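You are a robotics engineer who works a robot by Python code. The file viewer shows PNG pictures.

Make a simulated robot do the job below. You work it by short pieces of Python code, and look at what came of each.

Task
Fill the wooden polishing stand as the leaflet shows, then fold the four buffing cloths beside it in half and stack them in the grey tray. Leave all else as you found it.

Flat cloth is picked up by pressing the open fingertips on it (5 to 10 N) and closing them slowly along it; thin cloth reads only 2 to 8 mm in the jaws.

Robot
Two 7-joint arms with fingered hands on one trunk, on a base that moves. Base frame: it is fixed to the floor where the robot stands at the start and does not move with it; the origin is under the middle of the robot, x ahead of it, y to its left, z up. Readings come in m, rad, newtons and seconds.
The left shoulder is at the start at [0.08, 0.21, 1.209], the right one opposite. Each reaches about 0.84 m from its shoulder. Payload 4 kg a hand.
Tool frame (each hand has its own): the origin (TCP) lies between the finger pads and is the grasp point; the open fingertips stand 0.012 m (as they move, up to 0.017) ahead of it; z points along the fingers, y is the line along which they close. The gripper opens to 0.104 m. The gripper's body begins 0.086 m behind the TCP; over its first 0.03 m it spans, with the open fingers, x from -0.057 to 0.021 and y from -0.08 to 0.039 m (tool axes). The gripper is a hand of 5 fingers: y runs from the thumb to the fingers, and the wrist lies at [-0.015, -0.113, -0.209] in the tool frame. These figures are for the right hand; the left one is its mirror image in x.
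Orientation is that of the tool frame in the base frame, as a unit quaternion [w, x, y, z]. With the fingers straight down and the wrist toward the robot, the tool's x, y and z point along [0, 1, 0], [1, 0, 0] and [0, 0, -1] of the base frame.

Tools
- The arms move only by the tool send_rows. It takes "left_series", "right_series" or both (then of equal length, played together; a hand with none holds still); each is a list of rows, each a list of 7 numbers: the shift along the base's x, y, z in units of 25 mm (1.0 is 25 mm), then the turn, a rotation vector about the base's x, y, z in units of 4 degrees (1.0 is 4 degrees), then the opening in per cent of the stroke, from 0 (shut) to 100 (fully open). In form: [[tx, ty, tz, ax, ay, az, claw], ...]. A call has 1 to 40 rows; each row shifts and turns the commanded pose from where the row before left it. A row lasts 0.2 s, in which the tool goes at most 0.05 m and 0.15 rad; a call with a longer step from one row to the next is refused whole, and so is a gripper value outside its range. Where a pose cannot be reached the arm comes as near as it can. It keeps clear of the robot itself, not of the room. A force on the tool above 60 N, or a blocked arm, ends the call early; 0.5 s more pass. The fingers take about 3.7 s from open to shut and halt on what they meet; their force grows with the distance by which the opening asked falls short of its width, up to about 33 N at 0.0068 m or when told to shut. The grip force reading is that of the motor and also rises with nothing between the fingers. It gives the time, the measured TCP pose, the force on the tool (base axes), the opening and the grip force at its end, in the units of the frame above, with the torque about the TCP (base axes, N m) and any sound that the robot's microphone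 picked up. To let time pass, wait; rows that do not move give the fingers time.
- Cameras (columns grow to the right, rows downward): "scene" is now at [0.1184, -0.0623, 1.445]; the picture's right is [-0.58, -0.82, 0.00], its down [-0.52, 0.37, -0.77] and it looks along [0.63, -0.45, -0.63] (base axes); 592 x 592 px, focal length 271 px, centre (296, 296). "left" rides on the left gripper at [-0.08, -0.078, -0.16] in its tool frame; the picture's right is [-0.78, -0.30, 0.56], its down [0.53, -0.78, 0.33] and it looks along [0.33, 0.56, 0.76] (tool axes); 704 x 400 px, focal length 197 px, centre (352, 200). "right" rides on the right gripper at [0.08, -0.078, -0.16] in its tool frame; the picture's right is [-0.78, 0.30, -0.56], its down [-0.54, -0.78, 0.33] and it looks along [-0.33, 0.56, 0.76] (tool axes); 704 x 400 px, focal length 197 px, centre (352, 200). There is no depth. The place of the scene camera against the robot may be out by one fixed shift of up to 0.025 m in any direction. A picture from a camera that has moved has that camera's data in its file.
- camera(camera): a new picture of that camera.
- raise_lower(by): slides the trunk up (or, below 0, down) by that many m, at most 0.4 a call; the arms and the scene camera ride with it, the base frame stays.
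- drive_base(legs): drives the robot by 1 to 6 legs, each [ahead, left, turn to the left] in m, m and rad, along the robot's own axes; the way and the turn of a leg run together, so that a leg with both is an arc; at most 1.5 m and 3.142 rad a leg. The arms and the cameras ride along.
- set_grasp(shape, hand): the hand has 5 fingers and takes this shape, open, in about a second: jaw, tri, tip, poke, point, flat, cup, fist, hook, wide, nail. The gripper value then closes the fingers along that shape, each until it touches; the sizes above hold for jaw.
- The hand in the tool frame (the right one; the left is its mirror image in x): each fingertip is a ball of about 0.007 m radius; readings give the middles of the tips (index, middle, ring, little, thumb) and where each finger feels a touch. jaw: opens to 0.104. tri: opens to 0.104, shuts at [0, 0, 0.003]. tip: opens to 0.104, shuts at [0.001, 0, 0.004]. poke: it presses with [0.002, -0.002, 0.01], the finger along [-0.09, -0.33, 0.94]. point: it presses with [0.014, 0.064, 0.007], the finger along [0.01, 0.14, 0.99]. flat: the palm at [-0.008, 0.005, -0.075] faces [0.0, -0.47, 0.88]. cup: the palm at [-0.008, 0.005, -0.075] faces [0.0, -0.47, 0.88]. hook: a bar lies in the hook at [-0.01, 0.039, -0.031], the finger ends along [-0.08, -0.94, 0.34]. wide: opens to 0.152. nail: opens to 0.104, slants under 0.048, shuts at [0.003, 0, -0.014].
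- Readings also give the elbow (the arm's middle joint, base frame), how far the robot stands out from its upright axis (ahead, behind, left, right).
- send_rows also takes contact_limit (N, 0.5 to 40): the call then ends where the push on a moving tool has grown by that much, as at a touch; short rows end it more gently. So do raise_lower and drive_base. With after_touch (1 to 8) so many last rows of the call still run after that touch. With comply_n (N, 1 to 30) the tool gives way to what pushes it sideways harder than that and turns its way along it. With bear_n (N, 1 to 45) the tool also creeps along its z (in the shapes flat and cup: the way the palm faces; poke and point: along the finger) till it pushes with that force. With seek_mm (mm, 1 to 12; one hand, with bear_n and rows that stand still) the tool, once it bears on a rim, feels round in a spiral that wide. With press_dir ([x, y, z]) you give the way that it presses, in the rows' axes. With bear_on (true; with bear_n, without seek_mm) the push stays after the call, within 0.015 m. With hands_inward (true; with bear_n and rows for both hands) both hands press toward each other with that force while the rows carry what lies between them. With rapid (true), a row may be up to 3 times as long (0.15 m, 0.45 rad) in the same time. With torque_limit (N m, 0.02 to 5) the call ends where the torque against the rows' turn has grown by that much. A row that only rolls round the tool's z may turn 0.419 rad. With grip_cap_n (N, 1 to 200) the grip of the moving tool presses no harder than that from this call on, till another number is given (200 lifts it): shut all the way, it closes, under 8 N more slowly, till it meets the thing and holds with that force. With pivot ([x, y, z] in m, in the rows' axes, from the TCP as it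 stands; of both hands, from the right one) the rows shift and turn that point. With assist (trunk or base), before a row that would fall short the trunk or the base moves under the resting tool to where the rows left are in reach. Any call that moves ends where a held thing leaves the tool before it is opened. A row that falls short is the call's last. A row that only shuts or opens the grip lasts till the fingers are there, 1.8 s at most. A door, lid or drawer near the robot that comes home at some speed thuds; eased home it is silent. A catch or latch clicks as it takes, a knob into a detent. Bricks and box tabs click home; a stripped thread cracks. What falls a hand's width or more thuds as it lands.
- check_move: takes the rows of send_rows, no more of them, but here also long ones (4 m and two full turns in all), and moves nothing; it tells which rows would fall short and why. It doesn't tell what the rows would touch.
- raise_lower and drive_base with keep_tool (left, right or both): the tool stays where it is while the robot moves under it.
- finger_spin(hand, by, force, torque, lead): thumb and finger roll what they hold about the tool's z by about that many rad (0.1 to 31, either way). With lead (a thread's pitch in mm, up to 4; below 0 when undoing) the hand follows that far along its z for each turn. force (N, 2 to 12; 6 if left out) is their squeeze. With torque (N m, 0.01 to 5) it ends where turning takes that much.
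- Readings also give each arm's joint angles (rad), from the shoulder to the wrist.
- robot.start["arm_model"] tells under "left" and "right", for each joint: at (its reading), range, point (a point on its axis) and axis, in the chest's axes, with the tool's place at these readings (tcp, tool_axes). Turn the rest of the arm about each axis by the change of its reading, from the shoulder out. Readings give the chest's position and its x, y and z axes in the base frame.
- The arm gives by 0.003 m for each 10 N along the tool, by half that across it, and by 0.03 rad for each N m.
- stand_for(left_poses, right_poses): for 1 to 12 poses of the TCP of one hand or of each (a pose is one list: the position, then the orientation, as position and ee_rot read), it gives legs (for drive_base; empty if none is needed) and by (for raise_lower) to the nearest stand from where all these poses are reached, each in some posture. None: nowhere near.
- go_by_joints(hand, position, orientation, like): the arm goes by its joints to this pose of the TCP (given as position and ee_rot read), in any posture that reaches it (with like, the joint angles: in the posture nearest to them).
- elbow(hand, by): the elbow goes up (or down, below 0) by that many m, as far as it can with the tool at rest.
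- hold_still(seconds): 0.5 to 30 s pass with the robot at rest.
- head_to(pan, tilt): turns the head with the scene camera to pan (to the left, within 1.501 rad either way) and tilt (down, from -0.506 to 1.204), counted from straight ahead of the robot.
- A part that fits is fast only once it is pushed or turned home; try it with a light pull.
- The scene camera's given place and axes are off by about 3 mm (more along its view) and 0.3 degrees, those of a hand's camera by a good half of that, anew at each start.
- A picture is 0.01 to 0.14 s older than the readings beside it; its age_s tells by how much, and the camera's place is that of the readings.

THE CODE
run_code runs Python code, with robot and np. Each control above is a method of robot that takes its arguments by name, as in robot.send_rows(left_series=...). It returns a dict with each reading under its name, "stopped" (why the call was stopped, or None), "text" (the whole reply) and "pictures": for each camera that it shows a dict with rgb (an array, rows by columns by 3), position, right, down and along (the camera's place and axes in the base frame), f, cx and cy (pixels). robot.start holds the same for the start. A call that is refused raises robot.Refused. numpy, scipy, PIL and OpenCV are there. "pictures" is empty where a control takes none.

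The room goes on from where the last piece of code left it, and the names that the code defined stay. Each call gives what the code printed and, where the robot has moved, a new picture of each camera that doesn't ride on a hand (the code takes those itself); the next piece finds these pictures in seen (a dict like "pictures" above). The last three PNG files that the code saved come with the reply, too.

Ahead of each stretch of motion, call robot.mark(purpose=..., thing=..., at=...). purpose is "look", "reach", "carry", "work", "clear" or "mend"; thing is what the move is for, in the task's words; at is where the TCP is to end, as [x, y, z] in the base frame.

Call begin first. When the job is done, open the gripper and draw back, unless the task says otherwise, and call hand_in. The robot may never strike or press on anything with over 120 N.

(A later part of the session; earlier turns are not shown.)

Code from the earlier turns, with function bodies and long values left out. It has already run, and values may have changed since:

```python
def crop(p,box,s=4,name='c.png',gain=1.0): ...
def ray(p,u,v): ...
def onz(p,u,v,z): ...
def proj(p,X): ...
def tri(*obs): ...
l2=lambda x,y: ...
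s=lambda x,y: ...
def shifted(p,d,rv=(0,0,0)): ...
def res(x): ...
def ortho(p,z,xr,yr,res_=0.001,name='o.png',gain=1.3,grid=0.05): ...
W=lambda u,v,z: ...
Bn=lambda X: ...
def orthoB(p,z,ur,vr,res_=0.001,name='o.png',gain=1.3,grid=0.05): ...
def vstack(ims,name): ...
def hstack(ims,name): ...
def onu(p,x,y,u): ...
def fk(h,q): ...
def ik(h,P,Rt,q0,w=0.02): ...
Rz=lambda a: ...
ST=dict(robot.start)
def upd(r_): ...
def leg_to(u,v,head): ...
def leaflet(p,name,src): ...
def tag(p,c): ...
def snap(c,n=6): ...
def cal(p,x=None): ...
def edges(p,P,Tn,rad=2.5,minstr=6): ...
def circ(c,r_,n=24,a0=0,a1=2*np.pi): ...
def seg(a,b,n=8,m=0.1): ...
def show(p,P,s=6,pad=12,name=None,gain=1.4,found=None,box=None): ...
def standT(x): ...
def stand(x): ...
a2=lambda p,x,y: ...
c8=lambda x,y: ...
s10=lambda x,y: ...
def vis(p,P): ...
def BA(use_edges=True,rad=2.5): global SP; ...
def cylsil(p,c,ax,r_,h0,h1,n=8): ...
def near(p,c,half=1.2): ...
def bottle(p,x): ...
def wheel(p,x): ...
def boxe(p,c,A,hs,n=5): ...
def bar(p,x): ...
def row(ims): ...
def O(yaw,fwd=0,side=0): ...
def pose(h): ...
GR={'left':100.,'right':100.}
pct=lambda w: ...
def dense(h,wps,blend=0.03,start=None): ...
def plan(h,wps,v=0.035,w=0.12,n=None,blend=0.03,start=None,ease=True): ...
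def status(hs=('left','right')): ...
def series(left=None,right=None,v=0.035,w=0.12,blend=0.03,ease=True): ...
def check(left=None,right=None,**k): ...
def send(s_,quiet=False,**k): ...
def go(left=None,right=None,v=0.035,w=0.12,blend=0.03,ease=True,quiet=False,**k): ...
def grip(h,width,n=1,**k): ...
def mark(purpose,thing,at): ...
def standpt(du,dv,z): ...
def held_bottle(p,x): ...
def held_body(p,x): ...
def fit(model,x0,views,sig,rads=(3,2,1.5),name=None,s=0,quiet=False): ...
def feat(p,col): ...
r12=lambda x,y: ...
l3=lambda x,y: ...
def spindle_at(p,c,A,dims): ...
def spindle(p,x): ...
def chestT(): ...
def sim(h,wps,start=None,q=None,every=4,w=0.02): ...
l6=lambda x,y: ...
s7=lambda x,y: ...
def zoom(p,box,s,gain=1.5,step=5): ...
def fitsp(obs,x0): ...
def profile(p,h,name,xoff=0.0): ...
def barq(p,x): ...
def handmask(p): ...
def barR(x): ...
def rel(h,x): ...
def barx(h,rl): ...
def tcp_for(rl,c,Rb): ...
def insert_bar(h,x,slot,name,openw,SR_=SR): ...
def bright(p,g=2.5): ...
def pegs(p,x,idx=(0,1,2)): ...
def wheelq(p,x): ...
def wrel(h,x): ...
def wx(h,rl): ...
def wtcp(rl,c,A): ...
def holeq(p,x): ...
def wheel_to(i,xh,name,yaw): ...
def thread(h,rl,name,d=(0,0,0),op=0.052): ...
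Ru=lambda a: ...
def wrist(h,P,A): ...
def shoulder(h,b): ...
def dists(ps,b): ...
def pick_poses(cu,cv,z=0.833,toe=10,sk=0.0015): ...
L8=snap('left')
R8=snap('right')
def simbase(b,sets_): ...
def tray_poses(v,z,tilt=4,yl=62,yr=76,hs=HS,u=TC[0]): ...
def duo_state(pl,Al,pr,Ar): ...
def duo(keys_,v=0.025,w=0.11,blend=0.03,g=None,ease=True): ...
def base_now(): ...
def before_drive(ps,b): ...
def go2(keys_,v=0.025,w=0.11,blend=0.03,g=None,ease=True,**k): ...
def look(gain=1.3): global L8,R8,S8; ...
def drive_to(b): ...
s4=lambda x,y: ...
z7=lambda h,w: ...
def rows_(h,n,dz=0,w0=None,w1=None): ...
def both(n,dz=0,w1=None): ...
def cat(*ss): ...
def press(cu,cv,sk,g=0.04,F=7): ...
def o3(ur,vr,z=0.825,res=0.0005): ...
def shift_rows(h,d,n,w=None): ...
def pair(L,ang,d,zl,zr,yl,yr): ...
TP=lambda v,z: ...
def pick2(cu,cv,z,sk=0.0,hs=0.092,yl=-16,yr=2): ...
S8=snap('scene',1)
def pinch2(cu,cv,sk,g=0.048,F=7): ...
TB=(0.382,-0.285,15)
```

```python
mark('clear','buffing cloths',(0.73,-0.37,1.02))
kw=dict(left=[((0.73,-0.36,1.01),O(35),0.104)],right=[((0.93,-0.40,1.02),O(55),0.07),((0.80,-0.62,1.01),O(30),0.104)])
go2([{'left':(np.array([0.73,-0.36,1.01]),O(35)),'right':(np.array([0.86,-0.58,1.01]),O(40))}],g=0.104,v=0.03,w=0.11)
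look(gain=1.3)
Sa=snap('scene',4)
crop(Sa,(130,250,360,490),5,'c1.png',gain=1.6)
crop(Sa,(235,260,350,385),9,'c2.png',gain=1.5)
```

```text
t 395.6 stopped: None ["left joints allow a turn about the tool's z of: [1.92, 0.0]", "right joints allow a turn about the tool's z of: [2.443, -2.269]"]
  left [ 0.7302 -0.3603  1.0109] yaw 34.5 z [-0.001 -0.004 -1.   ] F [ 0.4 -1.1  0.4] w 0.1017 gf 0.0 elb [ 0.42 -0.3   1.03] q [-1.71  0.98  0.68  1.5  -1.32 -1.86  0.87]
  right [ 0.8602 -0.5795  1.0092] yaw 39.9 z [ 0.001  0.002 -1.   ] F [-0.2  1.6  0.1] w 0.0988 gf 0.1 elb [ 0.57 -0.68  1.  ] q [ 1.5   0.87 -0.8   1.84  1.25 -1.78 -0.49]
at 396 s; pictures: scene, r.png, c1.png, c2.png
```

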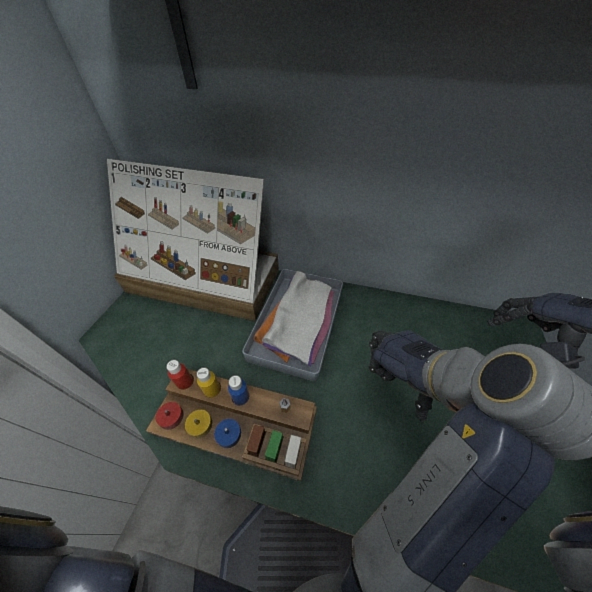

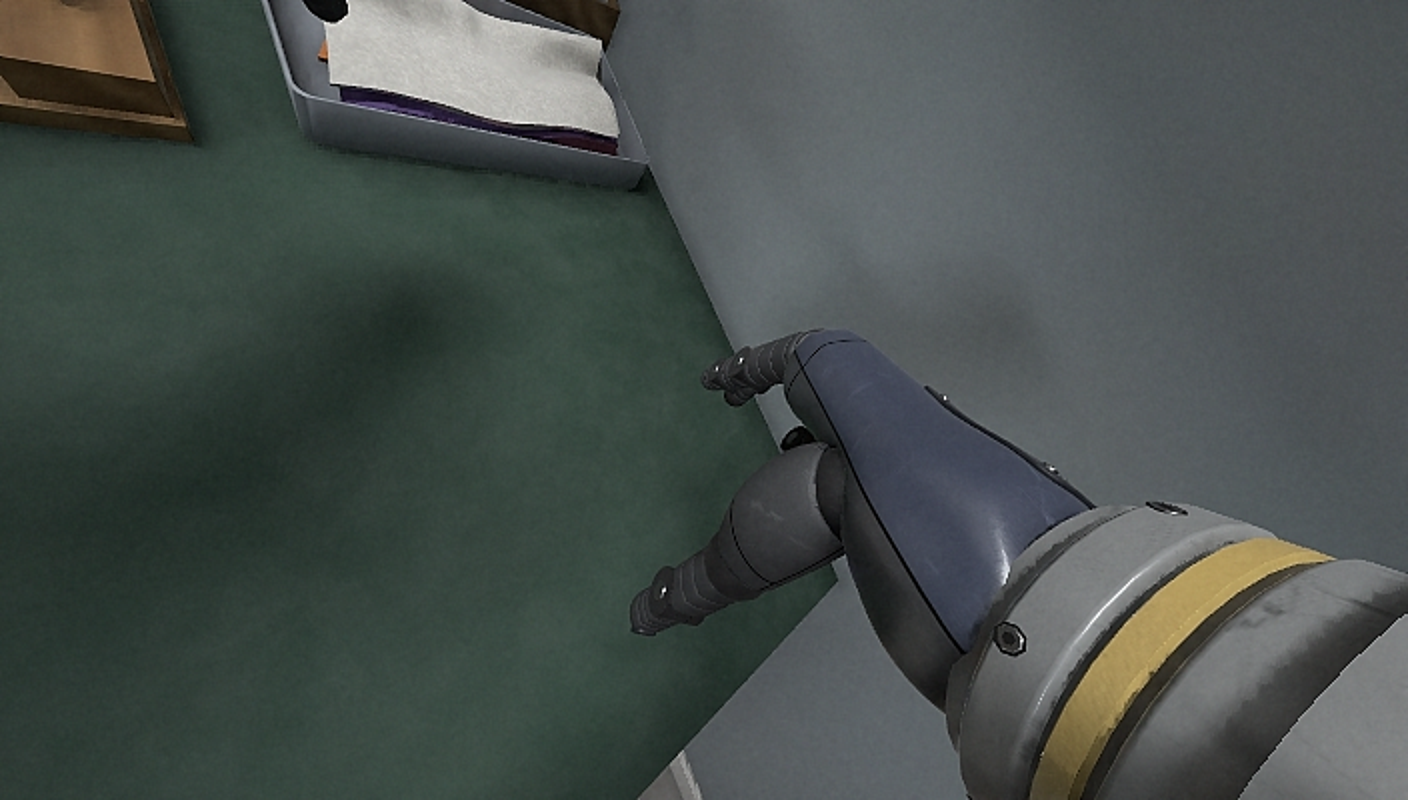

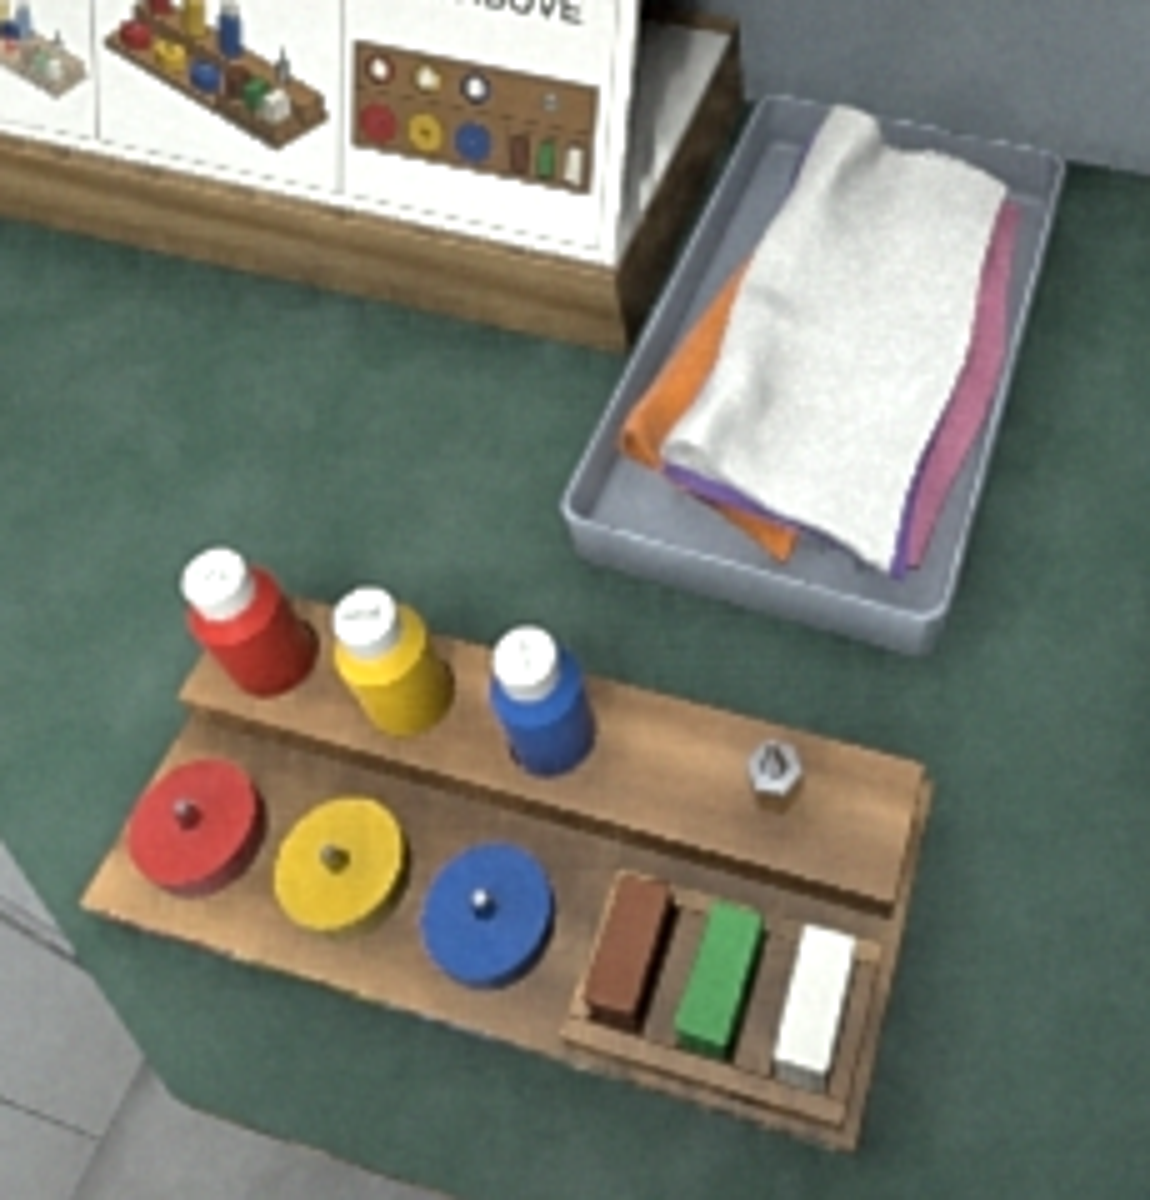

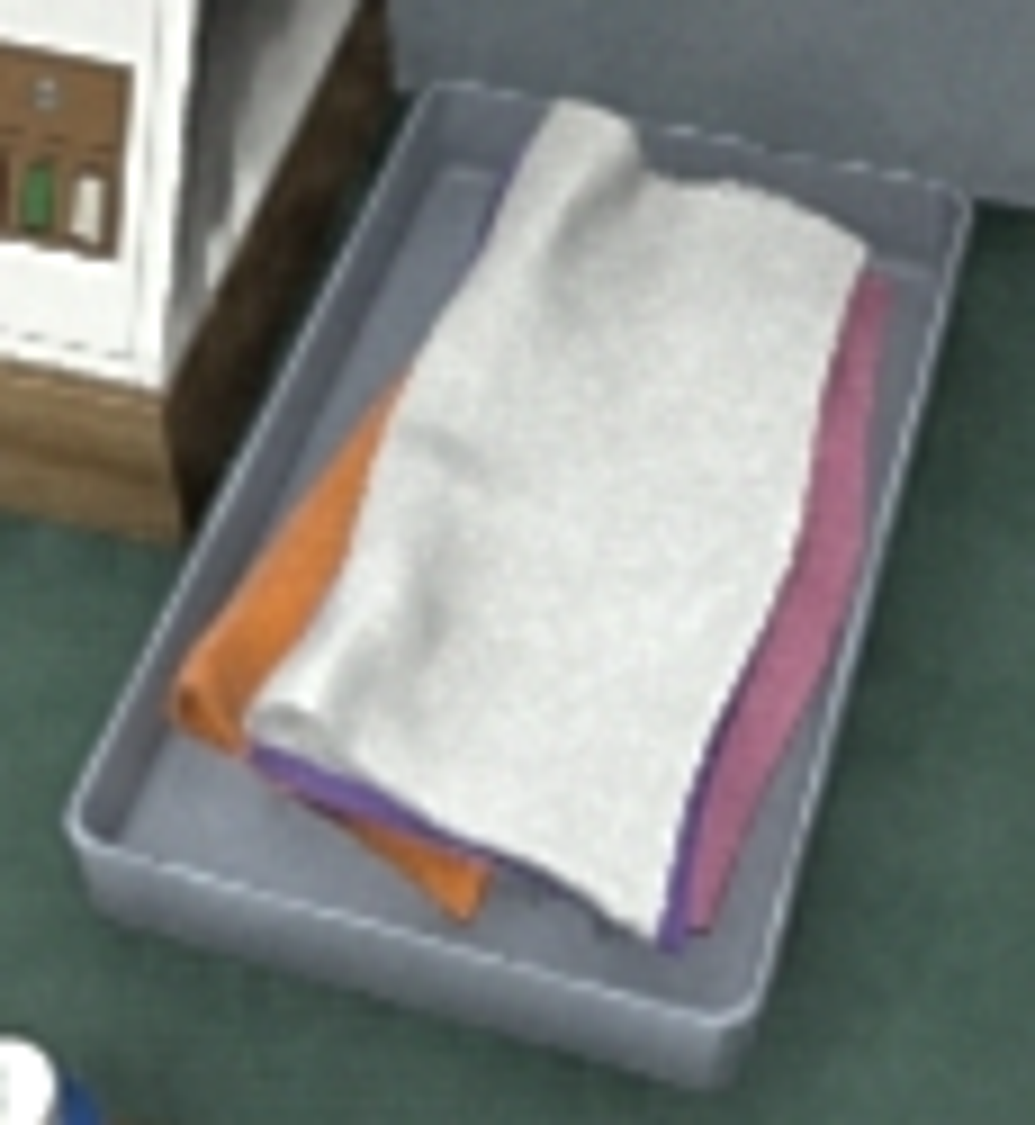

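```python
La=snap('left',4);Ra=snap('right',4)
crop(La,(230,40,400,230),6,'c1.png',gain=1.7)
crop(Ra,(125,0,335,105),6,'c2.png',gain=1.9)
```

```text
at 396 s; pictures: c1.png, c2.png
```

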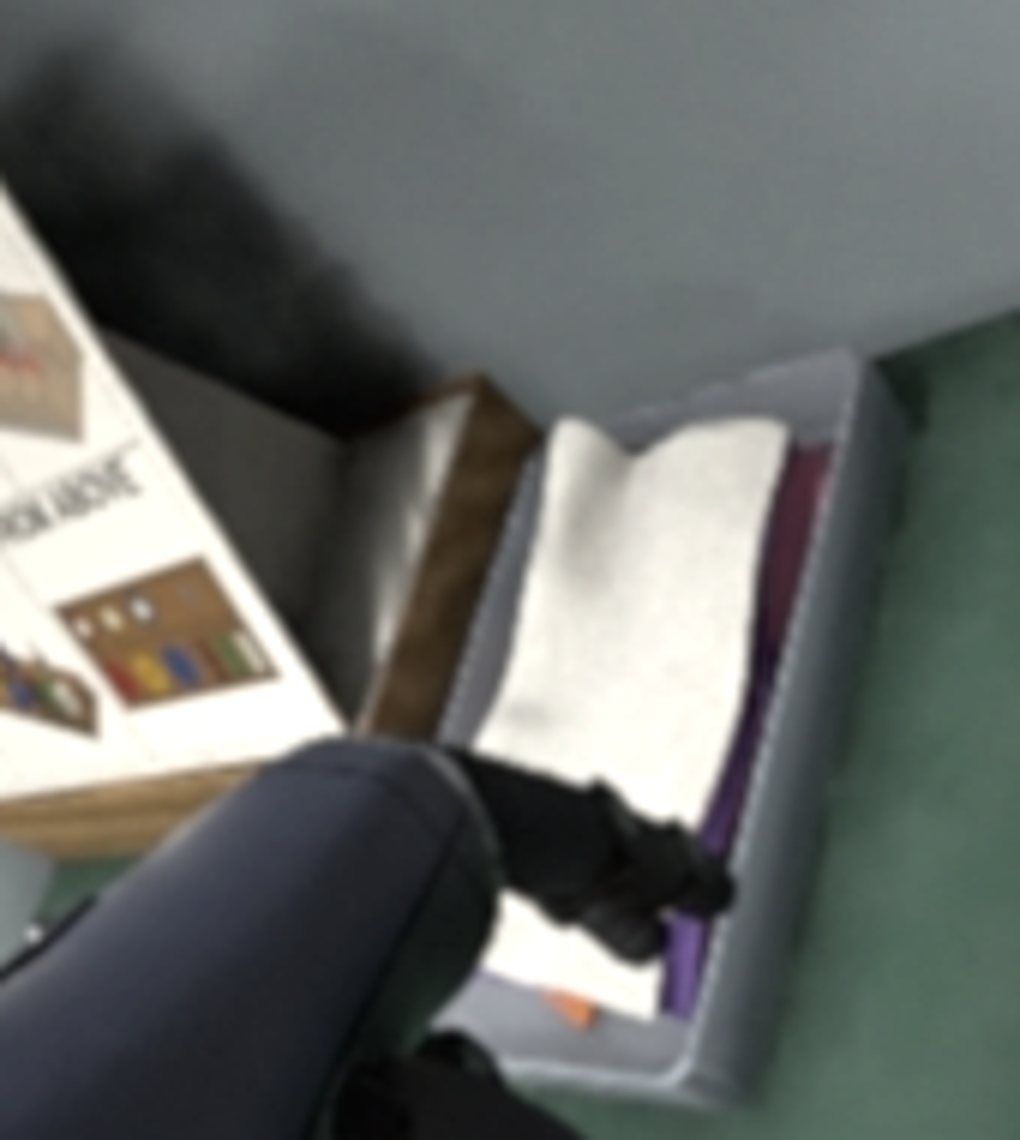

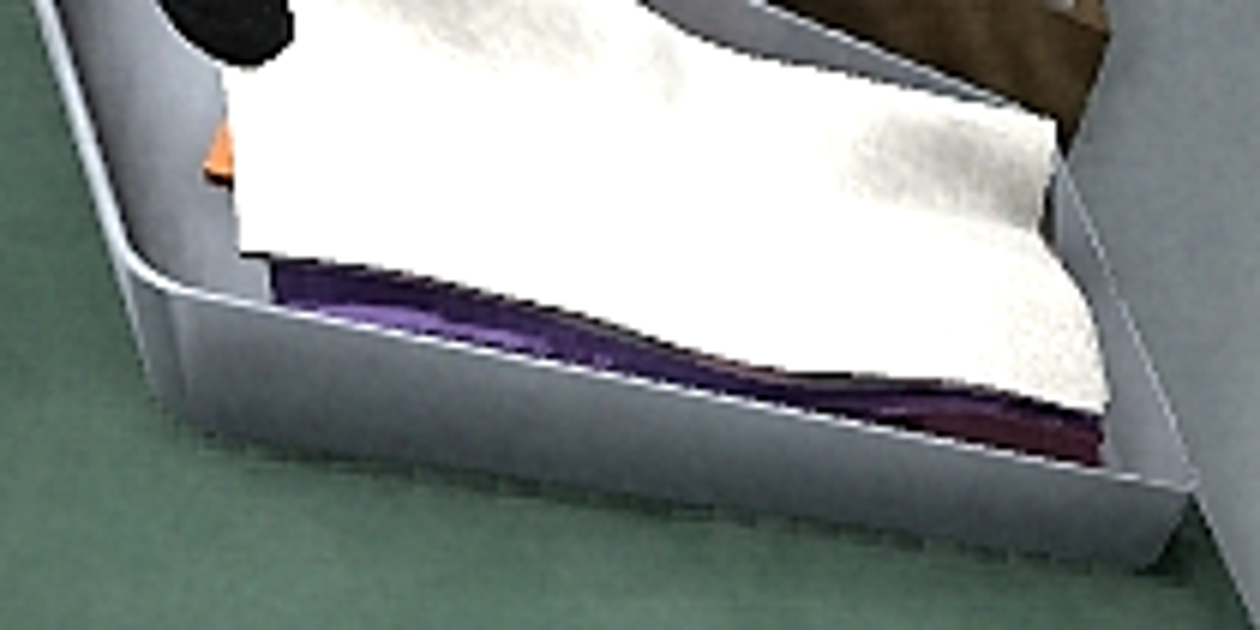

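Request:
hand_in()

```text
Handed in.
```

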